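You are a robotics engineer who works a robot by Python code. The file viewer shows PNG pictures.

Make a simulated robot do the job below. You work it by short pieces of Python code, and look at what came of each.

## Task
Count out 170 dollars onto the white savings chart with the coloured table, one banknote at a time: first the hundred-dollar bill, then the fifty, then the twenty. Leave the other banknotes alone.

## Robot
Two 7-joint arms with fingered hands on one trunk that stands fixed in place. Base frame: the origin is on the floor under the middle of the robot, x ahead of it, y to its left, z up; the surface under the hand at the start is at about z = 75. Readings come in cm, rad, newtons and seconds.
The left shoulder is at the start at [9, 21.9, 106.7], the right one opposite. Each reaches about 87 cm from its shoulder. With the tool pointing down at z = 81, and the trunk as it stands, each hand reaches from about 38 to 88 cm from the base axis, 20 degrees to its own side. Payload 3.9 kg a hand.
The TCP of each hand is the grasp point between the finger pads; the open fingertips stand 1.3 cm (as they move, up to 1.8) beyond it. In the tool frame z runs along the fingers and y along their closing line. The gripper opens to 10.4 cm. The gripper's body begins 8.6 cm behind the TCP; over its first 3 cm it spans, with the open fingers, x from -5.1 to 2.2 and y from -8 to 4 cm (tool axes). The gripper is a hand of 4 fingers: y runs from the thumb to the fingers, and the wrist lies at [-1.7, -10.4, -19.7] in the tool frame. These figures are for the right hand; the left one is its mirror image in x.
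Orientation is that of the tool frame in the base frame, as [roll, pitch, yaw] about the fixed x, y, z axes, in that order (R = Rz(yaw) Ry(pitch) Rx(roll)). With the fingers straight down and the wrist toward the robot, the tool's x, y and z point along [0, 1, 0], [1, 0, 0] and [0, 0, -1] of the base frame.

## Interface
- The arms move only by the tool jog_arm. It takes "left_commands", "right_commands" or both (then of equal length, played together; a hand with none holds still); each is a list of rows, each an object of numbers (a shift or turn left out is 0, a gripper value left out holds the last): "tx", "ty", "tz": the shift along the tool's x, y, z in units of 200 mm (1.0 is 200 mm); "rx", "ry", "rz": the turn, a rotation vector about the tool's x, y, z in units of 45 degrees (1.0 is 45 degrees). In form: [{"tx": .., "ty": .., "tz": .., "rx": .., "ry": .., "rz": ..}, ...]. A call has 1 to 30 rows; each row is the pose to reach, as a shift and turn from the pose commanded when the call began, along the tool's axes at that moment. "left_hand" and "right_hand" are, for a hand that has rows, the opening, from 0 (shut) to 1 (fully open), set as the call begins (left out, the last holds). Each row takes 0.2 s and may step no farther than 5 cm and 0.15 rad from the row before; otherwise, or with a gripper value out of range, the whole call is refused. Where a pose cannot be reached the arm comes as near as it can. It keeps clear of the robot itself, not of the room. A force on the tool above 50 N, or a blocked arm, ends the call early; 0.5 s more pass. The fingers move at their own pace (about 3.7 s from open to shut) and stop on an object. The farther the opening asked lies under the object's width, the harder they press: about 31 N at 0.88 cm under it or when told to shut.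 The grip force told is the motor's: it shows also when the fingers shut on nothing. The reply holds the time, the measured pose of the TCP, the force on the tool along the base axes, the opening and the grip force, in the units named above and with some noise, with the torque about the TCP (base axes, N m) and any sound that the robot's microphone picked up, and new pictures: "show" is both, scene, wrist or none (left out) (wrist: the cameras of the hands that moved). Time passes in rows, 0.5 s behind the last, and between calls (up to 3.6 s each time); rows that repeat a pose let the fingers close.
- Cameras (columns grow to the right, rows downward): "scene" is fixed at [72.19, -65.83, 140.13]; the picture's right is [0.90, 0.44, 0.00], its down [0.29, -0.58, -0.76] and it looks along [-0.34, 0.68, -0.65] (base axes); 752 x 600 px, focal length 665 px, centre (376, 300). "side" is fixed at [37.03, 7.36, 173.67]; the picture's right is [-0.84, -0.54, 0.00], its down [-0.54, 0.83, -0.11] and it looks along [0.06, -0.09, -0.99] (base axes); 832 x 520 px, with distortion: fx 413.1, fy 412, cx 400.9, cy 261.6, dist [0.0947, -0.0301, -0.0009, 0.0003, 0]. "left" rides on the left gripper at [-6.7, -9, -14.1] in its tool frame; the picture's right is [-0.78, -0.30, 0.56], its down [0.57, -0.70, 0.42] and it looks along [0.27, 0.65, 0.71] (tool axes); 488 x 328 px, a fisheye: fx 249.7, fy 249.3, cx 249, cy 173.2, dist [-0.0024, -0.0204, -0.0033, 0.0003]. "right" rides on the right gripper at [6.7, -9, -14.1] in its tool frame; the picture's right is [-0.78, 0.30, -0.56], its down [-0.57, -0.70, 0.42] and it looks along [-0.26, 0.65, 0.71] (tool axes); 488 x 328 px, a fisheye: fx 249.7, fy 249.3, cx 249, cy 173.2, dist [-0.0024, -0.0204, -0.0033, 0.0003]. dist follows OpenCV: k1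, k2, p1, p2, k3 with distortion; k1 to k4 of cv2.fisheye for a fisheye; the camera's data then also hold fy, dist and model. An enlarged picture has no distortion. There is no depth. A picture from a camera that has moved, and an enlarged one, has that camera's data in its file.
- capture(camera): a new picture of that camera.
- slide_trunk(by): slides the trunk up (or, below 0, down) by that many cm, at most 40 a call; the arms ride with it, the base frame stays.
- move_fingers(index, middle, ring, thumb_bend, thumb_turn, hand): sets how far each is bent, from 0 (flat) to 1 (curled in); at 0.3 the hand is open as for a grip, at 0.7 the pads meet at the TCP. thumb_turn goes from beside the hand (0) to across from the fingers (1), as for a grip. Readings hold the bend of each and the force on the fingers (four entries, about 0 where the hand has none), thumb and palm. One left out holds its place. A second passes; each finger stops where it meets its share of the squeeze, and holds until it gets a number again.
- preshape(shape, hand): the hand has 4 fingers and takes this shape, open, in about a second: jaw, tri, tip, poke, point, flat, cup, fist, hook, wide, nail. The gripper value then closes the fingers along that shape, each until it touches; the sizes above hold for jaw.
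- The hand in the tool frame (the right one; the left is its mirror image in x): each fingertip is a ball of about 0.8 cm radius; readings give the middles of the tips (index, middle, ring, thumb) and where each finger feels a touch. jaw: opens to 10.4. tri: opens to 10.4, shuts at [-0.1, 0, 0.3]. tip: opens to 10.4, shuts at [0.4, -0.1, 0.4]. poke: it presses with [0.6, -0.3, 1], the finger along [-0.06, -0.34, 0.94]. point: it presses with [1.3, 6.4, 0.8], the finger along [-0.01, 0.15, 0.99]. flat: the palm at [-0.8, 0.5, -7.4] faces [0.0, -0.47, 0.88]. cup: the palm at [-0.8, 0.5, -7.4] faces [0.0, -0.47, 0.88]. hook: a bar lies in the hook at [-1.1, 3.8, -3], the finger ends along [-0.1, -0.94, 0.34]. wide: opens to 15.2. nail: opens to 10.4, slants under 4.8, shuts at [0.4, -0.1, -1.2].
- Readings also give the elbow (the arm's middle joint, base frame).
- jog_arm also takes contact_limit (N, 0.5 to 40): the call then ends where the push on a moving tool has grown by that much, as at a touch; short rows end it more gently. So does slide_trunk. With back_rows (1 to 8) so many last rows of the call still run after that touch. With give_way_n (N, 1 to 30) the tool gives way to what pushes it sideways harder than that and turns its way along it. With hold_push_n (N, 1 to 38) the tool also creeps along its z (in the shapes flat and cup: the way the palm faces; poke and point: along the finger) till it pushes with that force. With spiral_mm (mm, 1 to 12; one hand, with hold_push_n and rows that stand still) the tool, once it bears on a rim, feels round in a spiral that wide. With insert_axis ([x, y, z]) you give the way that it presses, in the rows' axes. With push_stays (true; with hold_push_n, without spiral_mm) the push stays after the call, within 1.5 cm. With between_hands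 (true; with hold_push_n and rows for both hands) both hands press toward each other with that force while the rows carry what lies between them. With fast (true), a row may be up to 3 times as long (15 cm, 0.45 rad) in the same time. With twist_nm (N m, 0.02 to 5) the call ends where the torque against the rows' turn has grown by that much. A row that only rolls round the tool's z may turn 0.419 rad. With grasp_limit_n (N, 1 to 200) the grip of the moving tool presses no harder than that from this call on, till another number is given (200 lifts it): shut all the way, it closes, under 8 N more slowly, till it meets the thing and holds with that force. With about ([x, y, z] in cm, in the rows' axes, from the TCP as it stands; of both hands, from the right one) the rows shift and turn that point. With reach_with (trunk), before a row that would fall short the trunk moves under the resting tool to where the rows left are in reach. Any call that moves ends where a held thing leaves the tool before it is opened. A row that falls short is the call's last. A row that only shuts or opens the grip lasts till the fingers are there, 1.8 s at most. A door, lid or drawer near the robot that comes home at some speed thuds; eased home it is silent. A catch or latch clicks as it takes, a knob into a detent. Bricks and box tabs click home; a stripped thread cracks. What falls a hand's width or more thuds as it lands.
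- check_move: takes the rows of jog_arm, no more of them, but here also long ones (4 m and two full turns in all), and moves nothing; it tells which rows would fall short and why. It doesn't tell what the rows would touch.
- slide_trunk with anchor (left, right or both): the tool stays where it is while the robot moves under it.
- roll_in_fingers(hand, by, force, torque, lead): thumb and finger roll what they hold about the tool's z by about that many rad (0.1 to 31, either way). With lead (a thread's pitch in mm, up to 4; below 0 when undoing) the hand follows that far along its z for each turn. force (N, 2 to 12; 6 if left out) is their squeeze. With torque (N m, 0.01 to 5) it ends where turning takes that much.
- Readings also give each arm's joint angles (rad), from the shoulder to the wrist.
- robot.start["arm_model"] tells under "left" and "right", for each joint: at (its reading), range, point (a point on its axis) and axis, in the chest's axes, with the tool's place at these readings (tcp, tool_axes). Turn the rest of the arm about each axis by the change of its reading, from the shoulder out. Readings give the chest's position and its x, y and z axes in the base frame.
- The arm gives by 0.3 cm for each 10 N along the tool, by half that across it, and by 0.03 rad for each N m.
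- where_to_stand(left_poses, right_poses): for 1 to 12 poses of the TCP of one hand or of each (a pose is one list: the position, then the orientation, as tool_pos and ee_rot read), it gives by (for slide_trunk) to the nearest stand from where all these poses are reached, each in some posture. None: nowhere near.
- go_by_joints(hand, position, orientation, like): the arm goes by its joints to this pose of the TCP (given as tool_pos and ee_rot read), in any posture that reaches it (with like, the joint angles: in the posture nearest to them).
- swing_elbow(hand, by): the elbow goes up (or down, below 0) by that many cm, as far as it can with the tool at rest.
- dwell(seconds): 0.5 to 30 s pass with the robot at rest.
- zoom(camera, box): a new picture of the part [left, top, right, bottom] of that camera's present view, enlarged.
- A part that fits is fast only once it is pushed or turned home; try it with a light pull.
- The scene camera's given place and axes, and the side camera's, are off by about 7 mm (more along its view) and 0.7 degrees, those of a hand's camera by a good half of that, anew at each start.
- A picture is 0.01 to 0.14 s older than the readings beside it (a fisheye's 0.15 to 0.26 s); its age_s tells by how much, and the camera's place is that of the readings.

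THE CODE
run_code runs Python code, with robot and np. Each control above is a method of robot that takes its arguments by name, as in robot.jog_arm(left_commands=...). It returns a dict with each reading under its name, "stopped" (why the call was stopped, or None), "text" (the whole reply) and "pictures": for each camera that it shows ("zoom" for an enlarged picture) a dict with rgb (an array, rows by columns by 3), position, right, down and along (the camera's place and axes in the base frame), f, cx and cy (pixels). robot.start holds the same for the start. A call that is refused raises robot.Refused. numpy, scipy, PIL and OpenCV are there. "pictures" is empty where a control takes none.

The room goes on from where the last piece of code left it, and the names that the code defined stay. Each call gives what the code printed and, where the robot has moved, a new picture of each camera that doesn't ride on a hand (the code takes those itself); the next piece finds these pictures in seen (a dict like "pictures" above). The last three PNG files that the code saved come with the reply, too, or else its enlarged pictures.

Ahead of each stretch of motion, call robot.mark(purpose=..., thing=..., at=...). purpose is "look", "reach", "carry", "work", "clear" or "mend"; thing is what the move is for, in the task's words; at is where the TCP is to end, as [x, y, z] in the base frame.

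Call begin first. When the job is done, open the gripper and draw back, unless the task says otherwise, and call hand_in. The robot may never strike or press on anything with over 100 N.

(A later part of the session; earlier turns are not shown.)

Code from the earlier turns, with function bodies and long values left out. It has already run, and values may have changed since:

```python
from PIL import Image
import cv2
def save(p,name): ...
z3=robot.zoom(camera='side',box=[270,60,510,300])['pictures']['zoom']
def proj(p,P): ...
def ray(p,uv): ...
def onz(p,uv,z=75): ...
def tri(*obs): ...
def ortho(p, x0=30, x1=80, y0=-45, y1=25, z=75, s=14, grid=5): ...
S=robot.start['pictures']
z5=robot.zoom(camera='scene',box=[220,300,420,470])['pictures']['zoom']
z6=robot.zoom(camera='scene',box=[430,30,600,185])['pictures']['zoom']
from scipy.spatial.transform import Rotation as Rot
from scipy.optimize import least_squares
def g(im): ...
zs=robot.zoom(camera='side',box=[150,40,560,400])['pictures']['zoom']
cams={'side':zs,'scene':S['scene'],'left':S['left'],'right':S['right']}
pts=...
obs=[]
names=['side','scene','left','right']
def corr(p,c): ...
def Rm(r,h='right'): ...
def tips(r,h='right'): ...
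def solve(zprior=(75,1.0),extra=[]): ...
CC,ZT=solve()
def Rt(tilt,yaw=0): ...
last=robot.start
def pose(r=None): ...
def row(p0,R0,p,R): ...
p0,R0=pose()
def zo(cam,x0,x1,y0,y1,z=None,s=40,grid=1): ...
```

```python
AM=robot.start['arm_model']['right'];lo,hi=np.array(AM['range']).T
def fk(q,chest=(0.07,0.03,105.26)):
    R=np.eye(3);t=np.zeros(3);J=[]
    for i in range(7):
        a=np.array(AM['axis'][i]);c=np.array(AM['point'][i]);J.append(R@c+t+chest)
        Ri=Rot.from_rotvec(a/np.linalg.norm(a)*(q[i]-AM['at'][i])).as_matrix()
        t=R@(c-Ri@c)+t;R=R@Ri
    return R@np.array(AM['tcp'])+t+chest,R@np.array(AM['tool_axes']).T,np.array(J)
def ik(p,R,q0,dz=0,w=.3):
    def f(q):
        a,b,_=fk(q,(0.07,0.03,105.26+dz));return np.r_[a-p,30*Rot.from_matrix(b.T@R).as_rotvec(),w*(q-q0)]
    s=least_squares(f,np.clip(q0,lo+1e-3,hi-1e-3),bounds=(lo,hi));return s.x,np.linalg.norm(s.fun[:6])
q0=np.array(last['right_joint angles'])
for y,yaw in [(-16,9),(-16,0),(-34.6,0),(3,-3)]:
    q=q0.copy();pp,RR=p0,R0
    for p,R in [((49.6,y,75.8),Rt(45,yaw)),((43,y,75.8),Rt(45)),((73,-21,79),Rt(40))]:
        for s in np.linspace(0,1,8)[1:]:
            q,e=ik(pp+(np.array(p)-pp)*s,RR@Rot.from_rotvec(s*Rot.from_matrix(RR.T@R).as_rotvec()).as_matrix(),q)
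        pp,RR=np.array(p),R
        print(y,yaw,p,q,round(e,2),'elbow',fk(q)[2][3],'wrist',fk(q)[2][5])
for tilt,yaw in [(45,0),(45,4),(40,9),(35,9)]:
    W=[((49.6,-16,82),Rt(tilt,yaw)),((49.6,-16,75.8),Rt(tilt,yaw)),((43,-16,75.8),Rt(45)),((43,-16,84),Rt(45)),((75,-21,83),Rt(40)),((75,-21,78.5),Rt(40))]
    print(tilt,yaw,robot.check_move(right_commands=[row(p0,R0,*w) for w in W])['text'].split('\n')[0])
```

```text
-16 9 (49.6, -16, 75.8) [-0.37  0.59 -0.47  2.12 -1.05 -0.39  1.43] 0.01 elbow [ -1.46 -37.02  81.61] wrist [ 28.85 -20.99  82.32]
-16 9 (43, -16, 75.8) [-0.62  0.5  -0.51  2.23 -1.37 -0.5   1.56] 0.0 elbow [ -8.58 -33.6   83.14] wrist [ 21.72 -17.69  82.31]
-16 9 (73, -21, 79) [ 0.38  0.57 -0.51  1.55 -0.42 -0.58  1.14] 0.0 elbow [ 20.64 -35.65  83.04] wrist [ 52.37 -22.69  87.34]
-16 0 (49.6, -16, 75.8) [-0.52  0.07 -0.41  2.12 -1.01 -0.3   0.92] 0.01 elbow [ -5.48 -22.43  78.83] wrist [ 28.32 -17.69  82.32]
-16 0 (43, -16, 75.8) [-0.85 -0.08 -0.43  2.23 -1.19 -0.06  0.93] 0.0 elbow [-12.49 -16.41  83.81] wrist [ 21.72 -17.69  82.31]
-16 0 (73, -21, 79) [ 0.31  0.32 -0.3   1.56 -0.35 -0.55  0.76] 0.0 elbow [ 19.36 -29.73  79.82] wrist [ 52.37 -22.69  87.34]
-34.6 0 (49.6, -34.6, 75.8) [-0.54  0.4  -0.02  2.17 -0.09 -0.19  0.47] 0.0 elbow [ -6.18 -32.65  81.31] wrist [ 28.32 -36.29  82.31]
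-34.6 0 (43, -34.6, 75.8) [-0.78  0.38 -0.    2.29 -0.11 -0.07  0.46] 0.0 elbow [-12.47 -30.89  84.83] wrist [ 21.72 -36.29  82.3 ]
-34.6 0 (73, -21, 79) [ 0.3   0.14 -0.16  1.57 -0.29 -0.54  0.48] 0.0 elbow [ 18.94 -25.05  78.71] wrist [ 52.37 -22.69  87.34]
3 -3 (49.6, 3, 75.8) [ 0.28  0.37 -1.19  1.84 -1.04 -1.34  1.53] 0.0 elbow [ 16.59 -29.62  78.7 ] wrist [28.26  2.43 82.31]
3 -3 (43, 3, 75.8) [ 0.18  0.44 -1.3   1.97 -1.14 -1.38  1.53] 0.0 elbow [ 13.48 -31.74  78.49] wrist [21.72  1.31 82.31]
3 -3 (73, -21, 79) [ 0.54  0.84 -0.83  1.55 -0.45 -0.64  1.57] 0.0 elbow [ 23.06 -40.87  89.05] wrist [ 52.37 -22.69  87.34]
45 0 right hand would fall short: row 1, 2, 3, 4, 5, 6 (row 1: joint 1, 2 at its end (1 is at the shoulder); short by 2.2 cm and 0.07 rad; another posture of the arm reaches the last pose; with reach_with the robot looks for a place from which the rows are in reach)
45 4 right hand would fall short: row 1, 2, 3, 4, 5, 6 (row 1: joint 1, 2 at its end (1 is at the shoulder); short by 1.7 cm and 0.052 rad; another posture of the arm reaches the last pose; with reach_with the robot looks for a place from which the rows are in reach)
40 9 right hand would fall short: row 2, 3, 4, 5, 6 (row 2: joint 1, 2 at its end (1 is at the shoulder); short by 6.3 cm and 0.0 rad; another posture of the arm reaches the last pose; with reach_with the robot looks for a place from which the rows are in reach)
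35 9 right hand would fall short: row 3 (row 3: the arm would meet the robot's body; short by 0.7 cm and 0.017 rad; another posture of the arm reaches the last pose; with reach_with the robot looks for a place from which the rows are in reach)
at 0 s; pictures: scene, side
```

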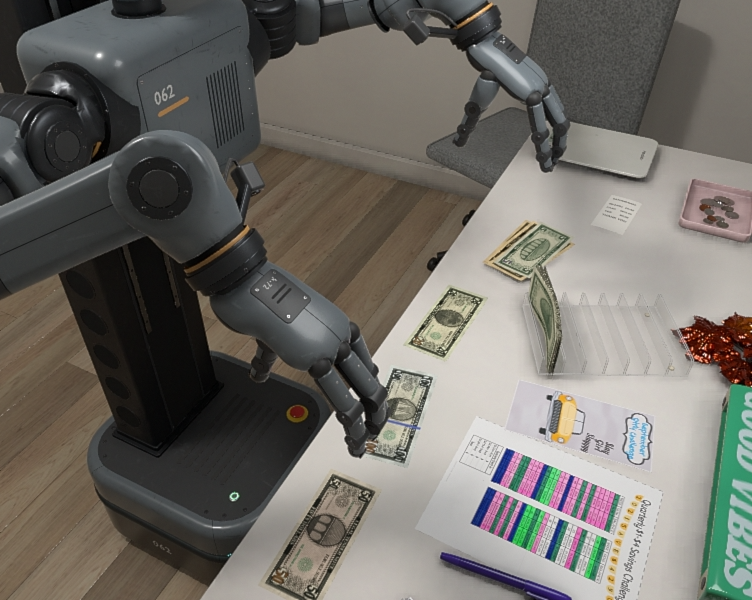

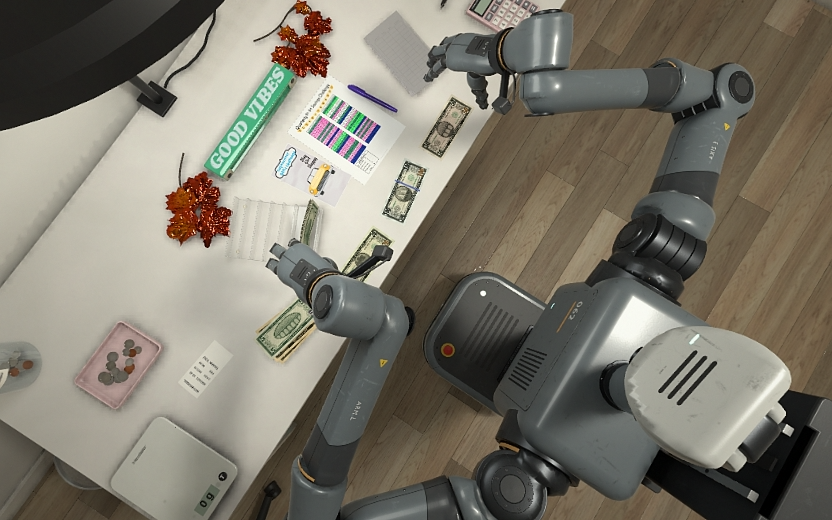

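```python
from scipy.interpolate import PchipInterpolator
def path(W,n,start=None,ease=True):
    p0,R0=start or pose()
    V=np.array([np.r_[p0,0,0,0]]+[np.r_[p,Rot.from_matrix(R0.T@R).as_rotvec()] for p,R in W])
    d=np.r_[0,np.cumsum(np.linalg.norm(np.diff(V,axis=0)*[1,1,1,20,20,20],axis=1))]
    f=PchipInterpolator(d/d[-1],V);s=np.arange(1,n+1)/n
    if ease: s=.25*s+.75*(1-np.cos(np.pi*s))/2
    return [(v[:3],R0@Rot.from_rotvec(v[3:]).as_matrix()) for v in f(s)]
def rows(P,start=None):
    p0,R0=start or pose()
    return [row(p0,R0,p,R) for p,R in P]
def chk(P): return robot.check_move(right_commands=rows(P))['text'].split('\n')[0]
rest=lambda yw:[((49.6,-16,75.8),Rt(45,9)),((43,-16,75.8),Rt(45,yw)),((43,-16,84),Rt(45,yw)),((75,-21,83),Rt(40)),((75,-21,78.5),Rt(40))]
for via in [None,((52,-28,86),Rt(20,5)),((54,-30,86),Rt(35,5)),((55,-24,88),Rt(25,9)),((52,-22,88),Rt(15,9)),((52,-24,88),Rt(25,15))]:
    P=path(([via] if via else [])+[((49.6,-16,82),Rt(45,9))],12)
    print(via and via[0],chk(P+rest(0)))
    print('   ',chk(P+rest(9)))
```

```text
None right hand would fall short: row 12, 13, 14, 15, 16, 17 (row 12: joint 1, 2 at its end (1 is at the shoulder); short by 0.9 cm and 0.035 rad; another posture of the arm reaches the last pose; with reach_with the robot looks for a place from which the rows are in reach)
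    right hand would fall short: row 12, 13, 14, 15, 16, 17 (row 12: joint 1, 2 at its end (1 is at the shoulder); short by 0.9 cm and 0.035 rad; another posture of the arm reaches the last pose; with reach_with the robot looks for a place from which the rows are in reach)
(52, -28, 86) every row is in reach
    every row is in reach
(54, -30, 86) every row is in reach
    every row is in reach
(55, -24, 88) every row is in reach
    every row is in reach
(52, -22, 88) every row is in reach
    every row is in reach
(52, -24, 88) every row is in reach
    every row is in reach
at 0 s; pictures: scene, side
```

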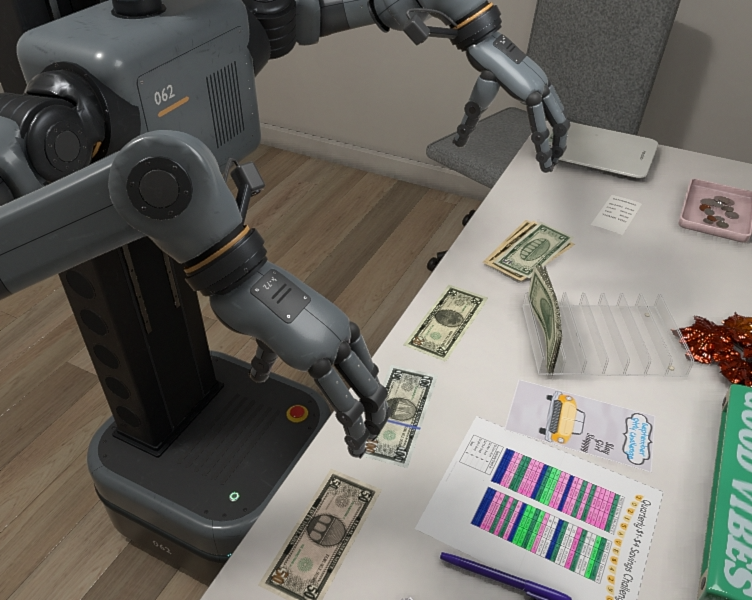

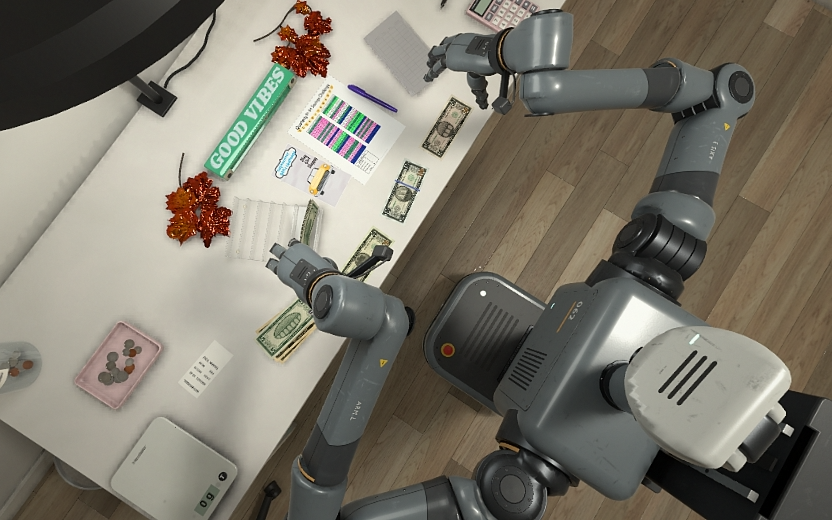

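```python
def rep(r):
    global last
    last=r
    print('t',r['clock'],'stop',r['stopped'],'pos',r['right_tool_pos'],'rot',r['right_ee_rot'],'F',r['right_wrist_force'],'w',r['right_gripper_width'],'gf',r['right_grasp_force'])
    print('  bend',r['right_bend'],'ff',r['right_finger forces'],'tips',r['right_fingertips'])
    print('  tipsB',tips(r).round(2).tolist(),'q',r['right_joint angles'],'elb',r['right_elbow'])
    known=set(robot.start.keys())
    ex={k:v for k,v in r.items() if k not in known}
    if ex: print('  ',ex)
    return r
def go(P,**k): return rep(robot.jog_arm(right_commands=rows(P),**k))
def fing(**k): return rep(robot.move_fingers(hand='right',**k))
def wr(name='w.png',box=None):
    p=robot.capture(camera='right')['pictures']['right'] if box is None else robot.zoom(camera='right',box=box)['pictures']['zoom']
    Image.fromarray(cv2.resize(np.asarray(p['rgb']),None,fx=2,fy=2,interpolation=cv2.INTER_CUBIC)).save(name);return p
P=path([((52,-24,87.5),Rt(19,7)),((49.5,-15.9,82),Rt(45,9))],13)
c=chk(P+rest(0));print(c)
if c.startswith('every'):
    robot.mark(purpose='reach',thing='hundred-dollar bill',at=[49.6,-15.9,75.8])
    fing(index=.7,middle=.7,ring=.7,thumb_bend=.1)
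    go(P)
    w1=wr()
```

```text
every row is in reach
t 1.3 stop None pos [50.45, -33.67, 95.92] rot [3.142, 0.001, 1.571] F [-0.4, 0.1, 0.9] w 7.12 gf 0.0
  bend [0.67, 0.64, 0.68, 0.03, 0.98] ff [0.1, 0.0, 0.1, 0.0, 0.0, 0.0] tips [[0.76, 1.18, 0.41], [-1.05, 1.47, 0.53], [-3.02, 0.97, 0.11], [-0.22, -7.3, -0.48]]
  tipsB [[51.63, -32.91, 95.51], [51.92, -34.72, 95.39], [51.42, -36.69, 95.81], [43.15, -33.89, 96.4]] q [0.105, 1.433, 0.202, 2.295, 1.236, -1.405, 0.73] elb [11.13, -50.74, 102.06]
   {'left_mean force': [-0.05, 0.11, 0.11], 'right_mean force': [-0.07, -0.1, 0.28]}
t 4.4 stop None pos [49.47, -15.84, 81.95] rot [2.351, -0.005, 1.723] F [-0.1, -0.6, 0.4] w 6.85 gf 0.1
  bend [0.7, 0.7, 0.7, 0.03, 0.98] ff [0.0, 0.0, 0.0, 0.0, 0.0, 0.0] tips [[0.68, 0.78, 0.37], [-1.17, 0.81, 0.36], [-3.05, 0.78, -0.01], [-0.22, -7.3, -0.48]]
  tipsB [[50.17, -15.05, 82.25], [50.46, -16.87, 82.27], [50.47, -18.78, 82.5], [44.09, -16.86, 77.1]] q [-0.323, 0.672, -0.49, 2.313, -0.761, -0.569, 1.183] elb [0.33, -38.68, 82.59]
   {"right joints allow a turn about the tool's z of": [1.047, -5.934]}
at 4 s; pictures: scene, side, w.png
```

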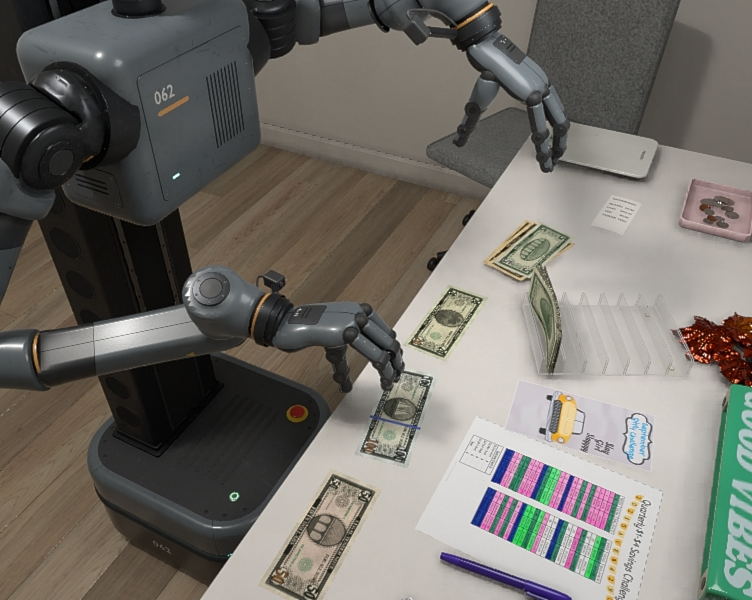

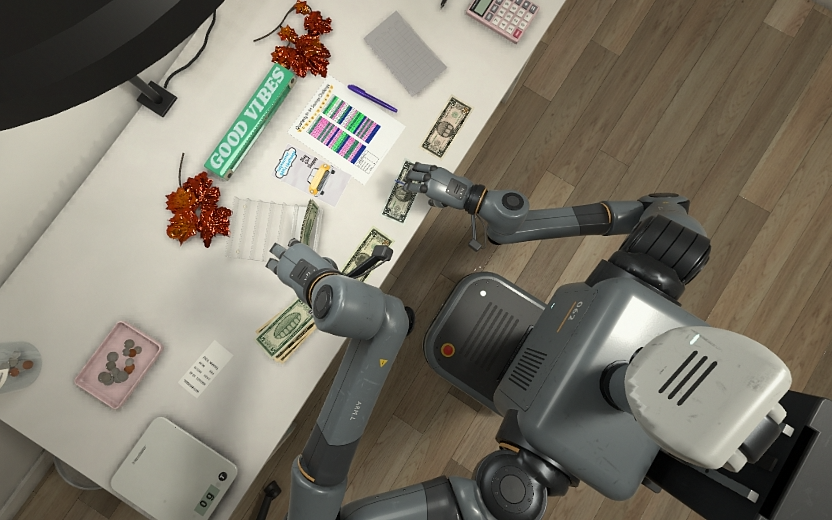

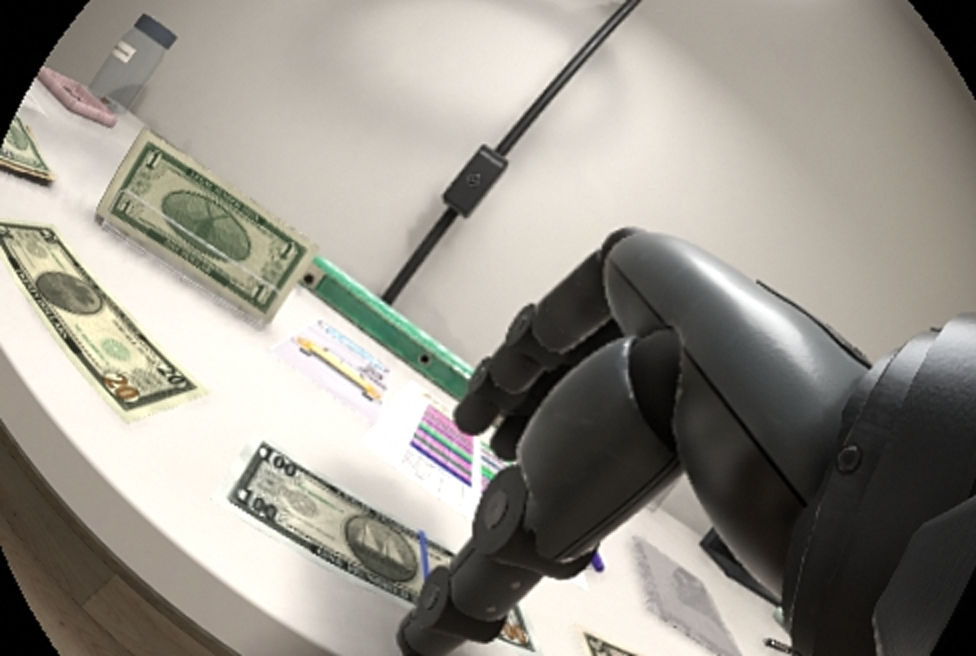

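```python
def draw(p,pts3,lines=[],rad=None):
    im=np.array(p['rgb']).copy()
    for X in pts3:
        u=proj(p,X);r=np.linalg.norm(proj(p,X+0.85*np.cross(ray(p,u),p['down'])/np.linalg.norm(np.cross(ray(p,u),p['down'])))-u)
        cv2.circle(im,tuple(int(v*16) for v in u),int(r*16),(255,0,0),1,cv2.LINE_AA,4)
    for a,b in lines:
        u=proj(p,np.linspace(a,b,40))
        for v in u: cv2.circle(im,(int(round(v[0])),int(round(v[1]))),0,(0,0,255),1)
    return im
wz=robot.zoom(camera='right',box=[60,170,300,328])['pictures']['zoom']
sz=robot.zoom(camera='scene',box=[300,310,440,420])['pictures']['zoom']
tz=robot.zoom(camera='side',box=[360,135,500,225])['pictures']['zoom']
L=[((43.7,-25,z),(43.7,5,z)) for z in (ZT,ZT-3)]
Image.fromarray(cv2.resize(draw(corr(wz,CC['right']),tips(last),L),None,fx=2,fy=2,interpolation=cv2.INTER_CUBIC)).save('a.png')
Image.fromarray(draw(corr(sz,CC['scene']),tips(last),L[:1])).save('b.png')
Image.fromarray(draw(corr(tz,CC['side']),tips(last),L[:1])).save('c.png')
```

```text
at 4 s; pictures: a.png, b.png, c.png
```

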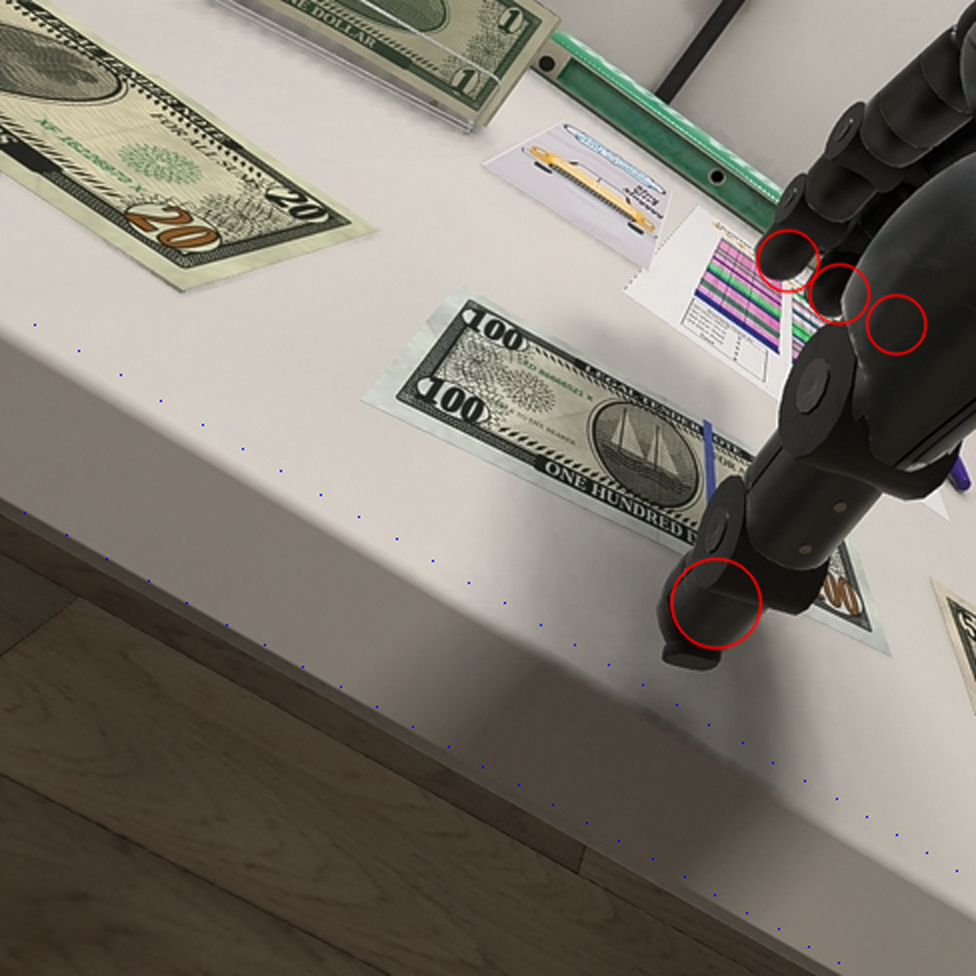

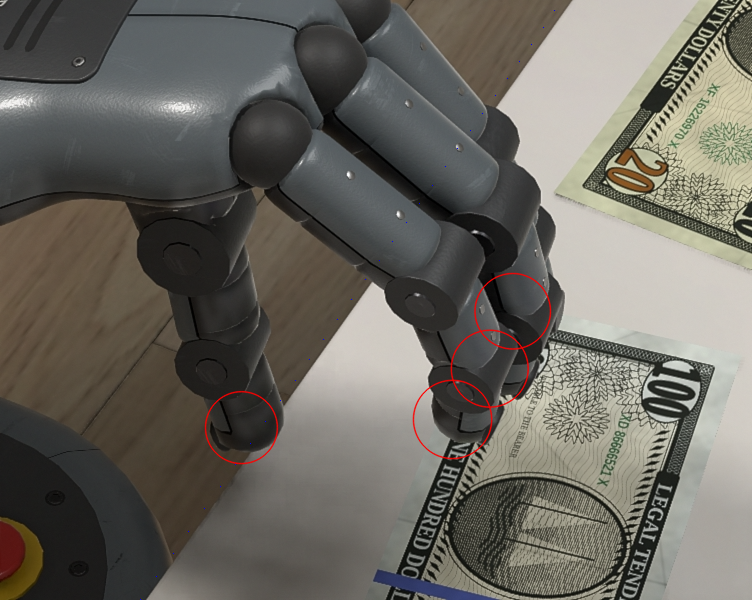

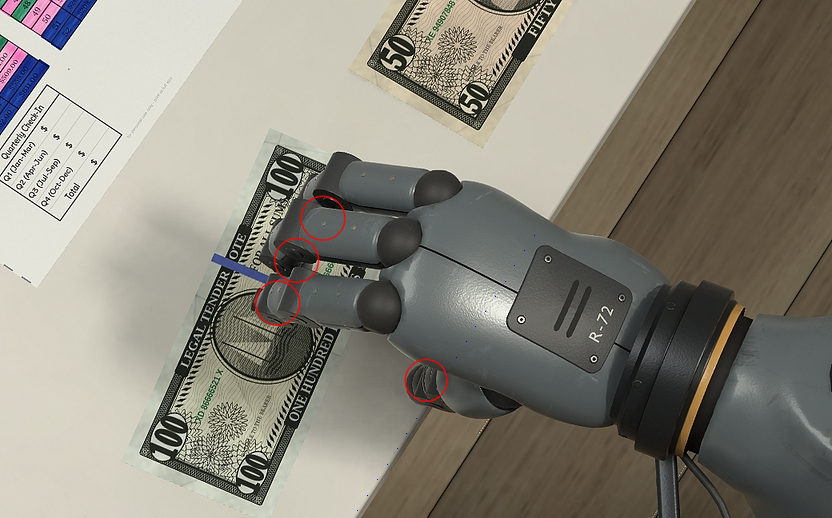

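```python
OBS=[(i,c,cams[c],uv,.5) for i,c,uv in obs];PTS=list(pts)
for XY,c,uv in [((47.15,-9.2),'side',(397,396)),((52.6,-8.3),'side',(469,299)),((49.45,-23.4),'side',(866,634)),((47.5,-27.08),'side',(931,577)),((47.22,-4.08),'scene',(191,268)),((52.68,-4.35),'scene',(349,222))]:
    i=len(PTS);PTS.append(XY)
    OBS.append((i,c,cams[c],proj(corr(cams[c],CC[c]),[*XY,ZT]),.4));OBS.append((i,'right',wz,(np.array(uv)-.5)/2,.8))
T=tips(last)
EX=[('right',wz,T[0],np.array((781,255))/2,2),('right',wz,T[3],np.array((702,610))/2,3),('scene',sz,T[3],np.array((247,418)),5),('scene',sz,T[2],np.array((463,412)),5),
    ('scene',z5,tips(robot.start)[3],np.array((163,262)),5),('scene',z5,tips(robot.start)[2],np.array((503,530)),5),('scene',z6,tips(robot.start,'left')[0],np.array((495,529)),4),('scene',z6,tips(robot.start,'left')[3],np.array((165,430)),4)]
def solve2(zp=(75,1.)):
    def res(v):
        C=v[:24].reshape(4,6);z=v[24];P=v[25:].reshape(-1,2)
        r=[(proj(corr(p,C[names.index(c)]),[*P[i],z])-uv)/sg for i,c,p,uv,sg in OBS]
        for n,p,X,uv,sg in EX: r.append((proj(corr(p,C[names.index(n)]),X)-uv)/sg)
        for i,n in enumerate(names): r.append(C[i]/((1 if i<2 else .55)*np.array([.4,.4,.6,.007,.007,.007])))
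        r.append([(z-zp[0])/zp[1]]);return np.concatenate(r)
    s=least_squares(res,np.r_[np.zeros(24),75,np.ravel(PTS)])
    print('cost',s.cost,len(s.fun),'z',s.x[24],np.sqrt(np.diag(np.linalg.inv(s.jac.T@s.jac)))[24:28]);print(s.x[25:].reshape(-1,2)[len(pts):])
    return {n:s.x[:24].reshape(4,6)[i] for i,n in enumerate(names)},s.x[24]
CC0,ZT0=CC,ZT
CC,ZT=solve2()
for n in names: print(n,CC[n][:3],np.degrees(CC[n][3:]))
def conv(c,xy): return onz(corr(cams[c],CC[c]),proj(corr(cams[c],CC0[c]),[*xy,ZT0]),ZT)
print('100',conv('side',(51.05,-15.85)),'50',conv('side',(50.93,-34.8)),conv('scene',(51.1,-34.73)),'20',conv('scene',(50.3,2.95)))
print('edge',conv('side',(43.6,-16)),conv('side',(43.55,-35)),conv('scene',(43.72,-35)),conv('scene',(43.95,3)))
for uv in [(0,330),(400,568),(976,912)]: print(onz(corr(wz,CC['right']),np.array(uv)/2,ZT))
print('chart',[conv('side',a) for a in [(60.1,-11.9),(59.5,-29.7),(82.9,-12.8),(82.2,-30.5)]])
Image.fromarray(np.vstack([ortho(corr(wz,CC['right']),38,56,-26,0,ZT,30,1),zo('side',42,56,-26,0,s=30)])).save('a.png')
```

```text
cost 1541.0423240630714 179 z 75.14527220639908 [0.06 0.07 0.08 0.07]
[[ 46.97  -9.12]
 [ 52.67  -8.26]
 [ 48.86 -23.7 ]
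 [ 49.85 -26.06]
 [ 46.99  -3.71]
 [ 52.6   -3.98]]
side [0.58 0.95 0.74] [-0.02 -0.52  0.35]
scene [-0.24 -0.06 -2.  ] [-0.11  0.3  -0.44]
left [-0.15  0.3   0.28] [-0.16 -0.08  0.11]
right [ 0.84 -0.45 -1.37] [-1.2   0.3   1.11]
100 [ 51.29 -15.81  75.15] 50 [ 51.16 -34.82  75.15] [ 51.07 -35.08  75.15] 20 [50.3   3.32 75.15]
edge [ 43.81 -15.94  75.15] [ 43.76 -34.98  75.15] [ 43.58 -35.33  75.15] [43.85  3.38 75.15]
[43.03 -3.71 75.15]
[ 42.72 -11.66  75.15]
[ 42.18 -25.13  75.15]
chart [array([ 60.38, -11.87,  75.15]), array([ 59.78, -29.74,  75.15]), array([ 83.38, -12.84,  75.15]), array([ 82.69, -30.66,  75.15])]
at 4 s; pictures: a.png
```

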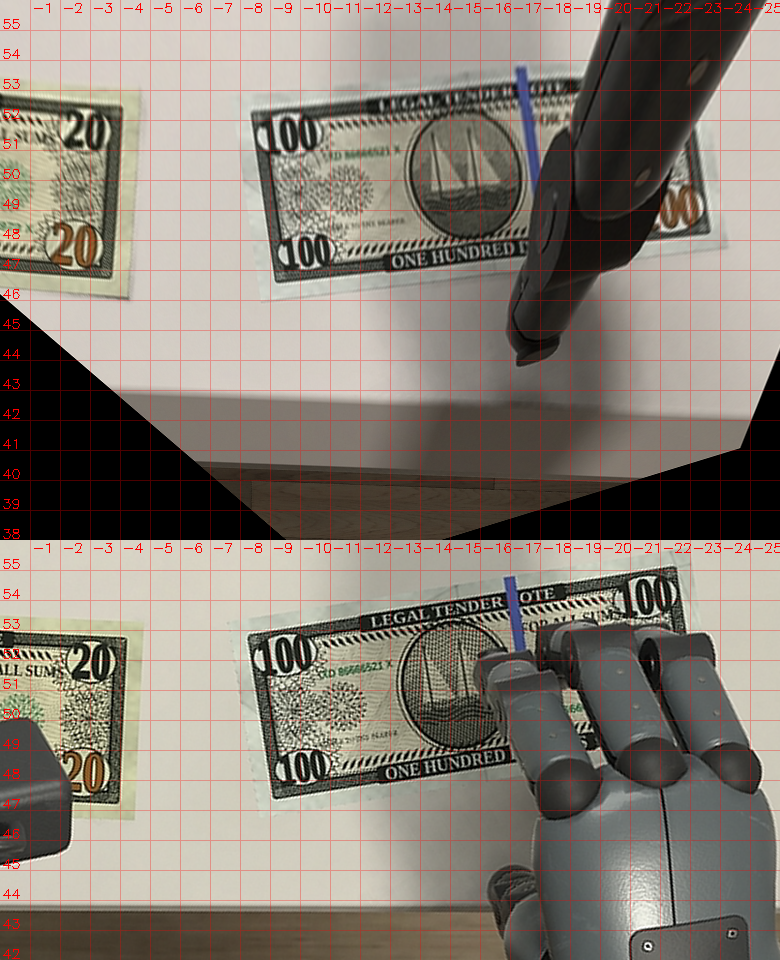

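```python
k=len(pts)+3;PTS[k]=(54.08,-26.95)
OBS=[(i,c,p,proj(corr(p,CC0[c]),[*PTS[k],ZT0]),sg) if (i==k and c=='side') else (i,c,p,uv,sg) for i,c,p,uv,sg in OBS]
CC,ZT=solve2()
def summary():
    for n in names: print(n,CC[n][:3],np.degrees(CC[n][3:]))
    print('100',conv('side',(51.05,-15.85)),'50',conv('side',(50.93,-34.8)),conv('scene',(51.1,-34.73)),'20',conv('scene',(50.3,2.95)))
    print('edge',conv('side',(43.6,-16)),conv('side',(43.55,-35)),conv('scene',(43.72,-35)),conv('scene',(43.95,3)))
    for uv in [(0,330),(400,568),(976,912)]: print(onz(corr(wz,CC['right']),np.array(uv)/2,ZT))
    print('chart',[conv('side',a) for a in [(60.1,-11.9),(59.5,-29.7),(82.9,-12.8),(82.2,-30.5)]])
summary()
Image.fromarray(np.vstack([ortho(corr(wz,CC['right']),38,56,-26,0,ZT,30,1),zo('side',42,56,-26,0,s=30)])).save('a.png')
```

```text
cost 33.47137954764091 179 z 75.11555372445622 [0.06 0.07 0.08 0.07]
[[ 47.1   -9.3 ]
 [ 52.54  -8.39]
 [ 49.31 -23.45]
 [ 54.05 -27.13]
 [ 47.08  -4.14]
 [ 52.51  -4.28]]
side [0.01 0.2  0.41] [-0.5   0.03  0.13]
scene [-0.18 -0.01 -1.08] [-0.22  0.15 -0.7 ]
left [0.14 0.29 0.33] [-0.53 -0.   -0.07]
right [ 0.5  -0.12 -0.38] [-0.16  0.01 -0.08]
100 [ 50.98 -15.95  75.12] 50 [ 50.9  -35.    75.12] [ 51.06 -34.96  75.12] 20 [50.12  2.98 75.12]
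edge [ 43.49 -16.13  75.12] [ 43.49 -35.22  75.12] [ 43.65 -35.26  75.12] [43.74  3.   75.12]
[43.39 -4.19 75.12]
[ 43.38 -11.75  75.12]
[ 43.36 -25.1   75.12]
chart [array([ 60.06, -11.96,  75.12]), array([ 59.5 , -29.85,  75.12]), array([ 82.94, -12.8 ,  75.12]), array([ 82.29, -30.58,  75.12])]
at 4 s; pictures: a.png
```

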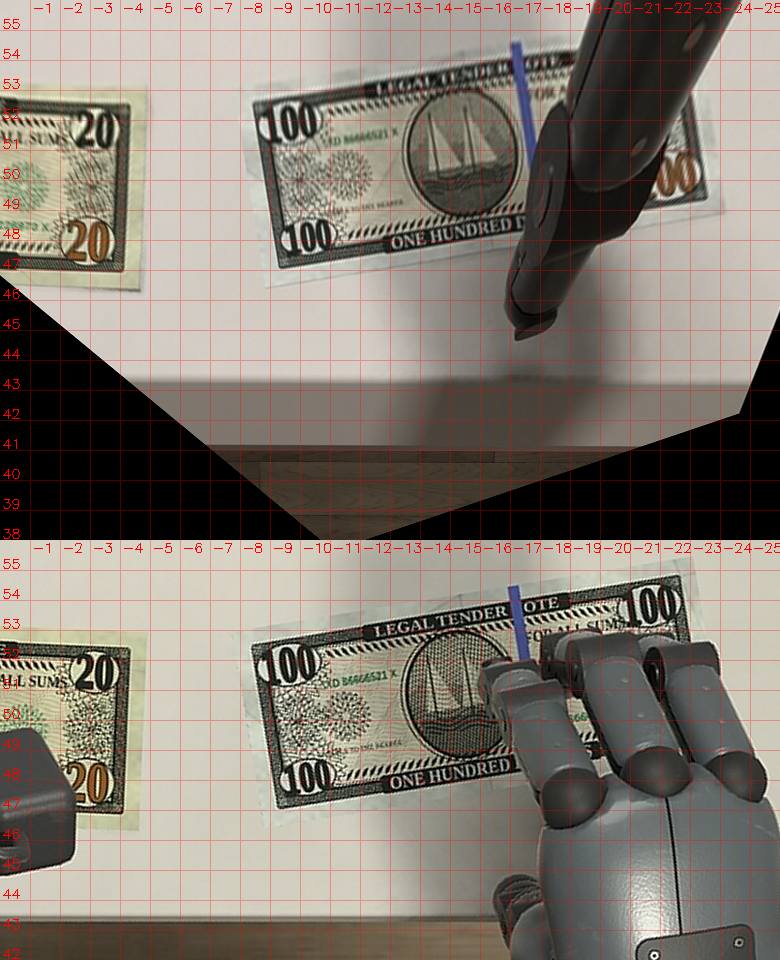

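```python
fing(thumb_bend=0.0)
print(last['text'])
```

```text
t 5.3 stop None pos [49.52, -15.8, 81.97] rot [2.351, -0.007, 1.724] F [0.3, 0.6, -0.1] w 7.19 gf 0.1
  bend [0.7, 0.7, 0.7, 0.0, 0.97] ff [0.0, 0.0, 0.0, 0.1, 0.0, 0.0] tips [[0.68, 0.78, 0.37], [-1.17, 0.81, 0.36], [-3.05, 0.78, -0.01], [-0.18, -7.78, -0.84]]
  tipsB [[50.22, -15.01, 82.27], [50.51, -16.83, 82.28], [50.52, -18.74, 82.51], [43.54, -16.87, 77.03]] q [-0.321, 0.674, -0.49, 2.311, -0.759, -0.569, 1.183] elb [0.3, -38.85, 82.56]
   {'left_mean force': [-0.09, -0.15, 0.18], 'right_mean force': [-0.04, -0.27, -0.09]}
clock: 5.3
left_tool_pos: [52.97, 9.82, 100.32]
left_ee_rot: [3.141, 0.0, 1.57]
left_wrist_force: [-0.8, -0.2, -1.0]
left_mean force: [-0.09, -0.15, 0.18]
left_wrist_torque: [-0.02, 0.01, 0.02]
left_gripper_width: 10.39
left_grasp_force: 0.1
left_shape: jaw
left_bend: [0.3, 0.3, 0.3, 0.3, 0.98]
left_finger forces: [0.0, 0.1, 0.0, 0.1, 0.0, 0.0]
left_fingertips: [[-1.2, 5.84, 0.32], [1.17, 5.96, 0.37], [3.53, 6.02, 0.0], [0.03, -5.99, 0.06]]
left_joint angles: [1.307, 1.162, -0.887, 2.262, 1.173, -1.616, 1.326]
left_elbow: [29.02, 42.29, 109.37]
right_tool_pos: [49.52, -15.8, 81.97]
right_ee_rot: [2.351, -0.007, 1.724]
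right_wrist_force: [0.3, 0.6, -0.1]
right_mean force: [-0.04, -0.27, -0.09]
right_wrist_torque: [-0.01, -0.01, 0.03]
right_gripper_width: 7.19
right_grasp_force: 0.1
right_shape: fingers
right_bend: [0.7, 0.7, 0.7, 0.0, 0.97]
right_finger forces: [0.0, 0.0, 0.0, 0.1, 0.0, 0.0]
right_fingertips: [[0.68, 0.78, 0.37], [-1.17, 0.81, 0.36], [-3.05, 0.78, -0.01], [-0.18, -7.78, -0.84]]
right_joint angles: [-0.321, 0.674, -0.49, 2.311, -0.759, -0.569, 1.183]
right_elbow: [0.3, -38.85, 82.56]
trunk travel left (down, up): [-50.6, 43.4]
chest position: [0.06, 0.04, 105.3]
chest axes: [[1.0, 0.0, -0.0001], [0.0, 1.0, 0.0], [0.0001, 0.0, 1.0]]
at 5 s; pictures: scene, side
```

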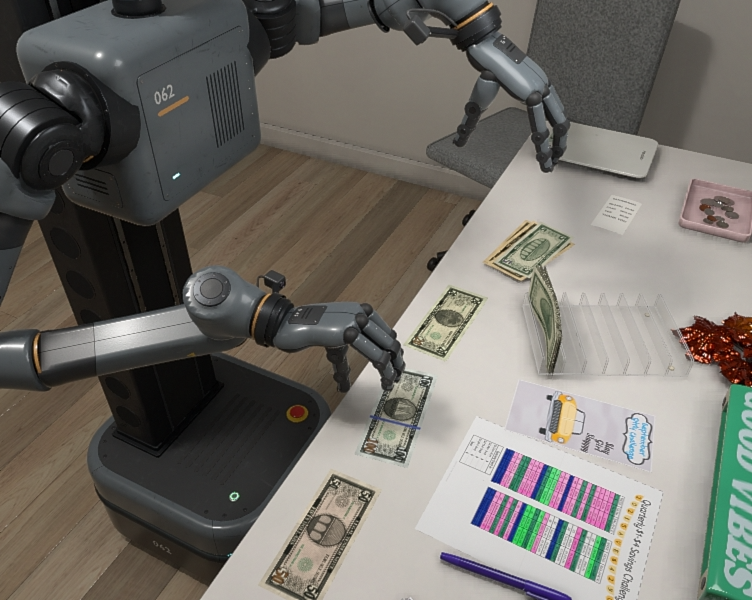

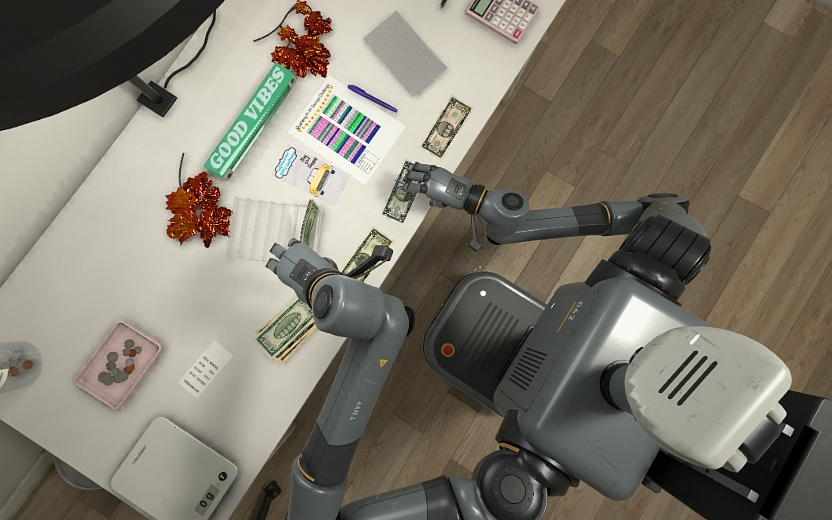

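```python
XE=43.4
FT=np.array([-0.245,0.795,0.365]);TH=np.array([-0.18,-7.78,-0.84])
def atF(F,tilt,yaw=0):
    R=Rt(tilt,yaw);return (np.array(F,float)-R@FT,R)
def Fnow():
    p,R=pose();return p+R@FT
def thumbclear(P):
    out=[]
    for p,R in P:
        m=9
        for s,rad in [(0,.82),(1,.85),(2,.95),(3,.95),(4,1.05),(5,1.25),(7,1.7)]:
            X=p+R@(TH+s*np.array([0,.45,-.89]))
            m=min(m,np.hypot(max(XE-X[0],0),max(X[2]-ZT,ZT-2.7-X[2],0))-rad)
        out.append(m)
    return np.array(out)
P=path([atF((49.35,-16.1,80.9),41,9),atF((49.65,-16.15,78),36,9),atF((50.0,-16.15,76.2),34,9)],13)
P+=[atF((50.0,-16.15,z),34,9) for z in np.arange(76.12,75.4,-.07)]
print(thumbclear(P));c=chk(P+[atF((43.8,-16.5,75.8),45,0)]);print(c)
if c.startswith('every') and thumbclear(P).min()>.25:
    r=go(P,contact_limit=2.0,grasp_limit_n=6)
    print(r['text'].split('right_tool_pos')[1])
    w2=wr(box=[140,130,340,328])
```

```text
[1.03 0.96 0.91 0.88 0.75 0.58 0.52 0.51 0.49 0.43 0.37 0.31 0.28 0.28
 0.29 0.3  0.32 0.34 0.36 0.37 0.37 0.37 0.37 0.37]
every row is in reach
t 10.5 stop stopped in row 21 (right hand): the force on the tool changed by as much as was asked; the commanded pose now lies on the row's line, as far along as the tool got pos [49.12, -16.15, 75.85] rot [2.55, 0.009, 1.732] F [-0.9, 0.2, -0.1] w 7.19 gf 0.1
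  bend [0.7, 0.7, 0.7, 0.0, 0.97] ff [0.0, 0.0, 0.1, 0.1, 0.0, 0.0] tips [[0.68, 0.78, 0.37], [-1.17, 0.81, 0.36], [-3.05, 0.78, -0.01], [-0.18, -7.78, -0.84]]
  tipsB [[49.85, -15.34, 75.97], [50.17, -17.16, 76.01], [50.24, -19.05, 76.32], [42.32, -17.47, 72.21]] q [-0.26, 0.764, -0.571, 2.264, -0.571, -0.677, 1.115] elb [2.0, -41.29, 83.66]
   {"right joints allow a turn about the tool's z of": [1.222, -1.222], 'stopped in row 21 (right hand)': "the force on the tool changed by as much as was asked; the commanded pose now lies on the row's line, as far along as the tool got"}
: [49.12, -16.15, 75.85]
right_ee_rot: [2.55, 0.009, 1.732]
right_wrist_force: [-0.9, 0.2, -0.1]
right_wrist_torque: [-0.02, -0.01, 0.0]
right_gripper_width: 7.19
right_grasp_force: 0.1
right_shape: fingers
right_bend: [0.7, 0.7, 0.7, 0.0, 0.97]
right_finger forces: [0.0, 0.0, 0.1, 0.1, 0.0, 0.0]
right_fingertips: [[0.68, 0.78, 0.37], [-1.17, 0.81, 0.36], [-3.05, 0.78, -0.01], [-0.18, -7.78, -0.84]]
right_joint angles: [-0.26, 0.764, -0.571, 2.264, -0.571, -0.677, 1.115]
right_elbow: [2.0, -41.29, 83.66]
right joints allow a turn about the tool's z of: [1.222, -1.222]
trunk travel left (down, up): [-50.6, 43.4]
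chest position: [0.05, 0.04, 105.29]
chest axes: [[1.0, 0.0, 0.0], [0.0, 1.0, 0.0], [0.0, 0.0, 1.0]]
stopped in row 21 (right hand): the force on the tool changed by as much as was asked; the commanded pose now lies on the row's line, as far along as the tool got
at 10 s; pictures: scene, side, w.png
```

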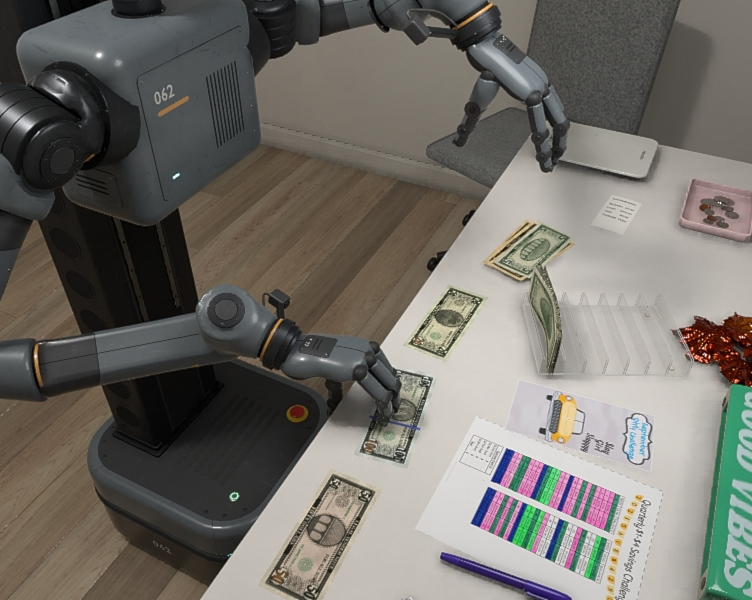

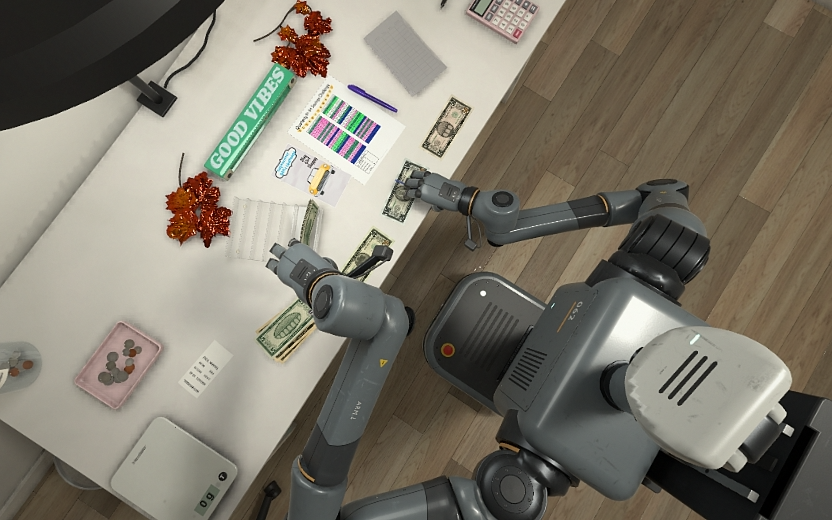

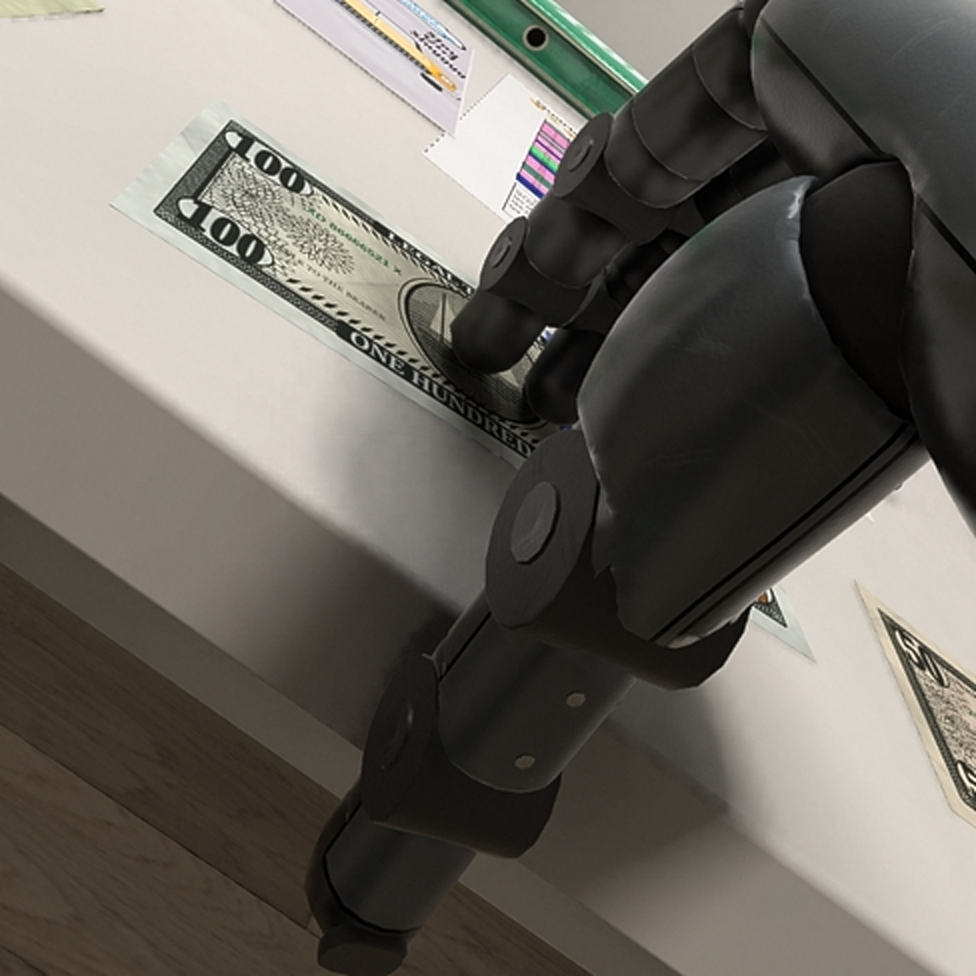

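```python
F=Fnow();print(F)
end=atF((43.8,-16.6,F[2]),45,0)
P=[pose()]*4+path([end],16)
print(chk(P),thumbclear(P).min())
robot.mark(purpose='work',thing='hundred-dollar bill',at=end[0].round(1).tolist())
dn=(pose()[1].T@[0,0,-1.]).tolist()
try:
    r=go(P,hold_push_n=2.5,insert_axis=dn)
    print(r['text'].split('right_tool_pos')[1])
    w3=wr(box=[130,120,340,328])
    save(robot.zoom(camera='scene',box=[280,340,440,470])['pictures']['zoom'],'s.png')
except robot.Refused as e: print('refused',e)
```

```text
[ 50.01 -16.25  75.99]
every row is in reach 0.2816229895025405
t 15.0 stop None pos [42.97, -16.37, 75.34] rot [2.358, -0.002, 1.567] F [0.1, 0.1, 2.8] w 7.3 gf 0.0
  bend [0.68, 0.68, 0.7, 0.0, 0.97] ff [0.0, 0.0, 0.0, 0.0, 0.1, 0.0] tips [[0.81, 0.88, 0.45], [-1.08, 0.99, 0.54], [-3.05, 0.78, -0.01], [-0.18, -7.78, -0.84]]
  tipsB [[43.91, -15.56, 75.64], [44.05, -17.45, 75.65], [43.5, -19.42, 75.89], [36.87, -16.52, 70.44]] q [-0.644, 0.456, -0.476, 2.222, -1.403, -0.454, 1.571] elb [-9.2, -32.42, 82.97]
   {"right joints allow a turn about the tool's z of": [0.873, -1.571]}
: [42.97, -16.37, 75.34]
right_ee_rot: [2.358, -0.002, 1.567]
right_wrist_force: [0.1, 0.1, 2.8]
right_wrist_torque: [-0.02, -0.03, -0.01]
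right_gripper_width: 7.3
right_grasp_force: 0.0
right_shape: fingers
right_bend: [0.68, 0.68, 0.7, 0.0, 0.97]
right_finger forces: [0.0, 0.0, 0.0, 0.0, 0.1, 0.0]
right_fingertips: [[0.81, 0.88, 0.45], [-1.08, 0.99, 0.54], [-3.05, 0.78, -0.01], [-0.18, -7.78, -0.84]]
right_joint angles: [-0.644, 0.456, -0.476, 2.222, -1.403, -0.454, 1.571]
right_elbow: [-9.2, -32.42, 82.97]
right joints allow a turn about the tool's z of: [0.873, -1.571]
trunk travel left (down, up): [-50.6, 43.4]
chest position: [0.05, 0.05, 105.29]
chest axes: [[1.0, 0.0, 0.0001], [0.0, 1.0, -0.0001], [-0.0001, 0.0001, 1.0]]
at 15 s; pictures: scene, side, w.png, s.png
```

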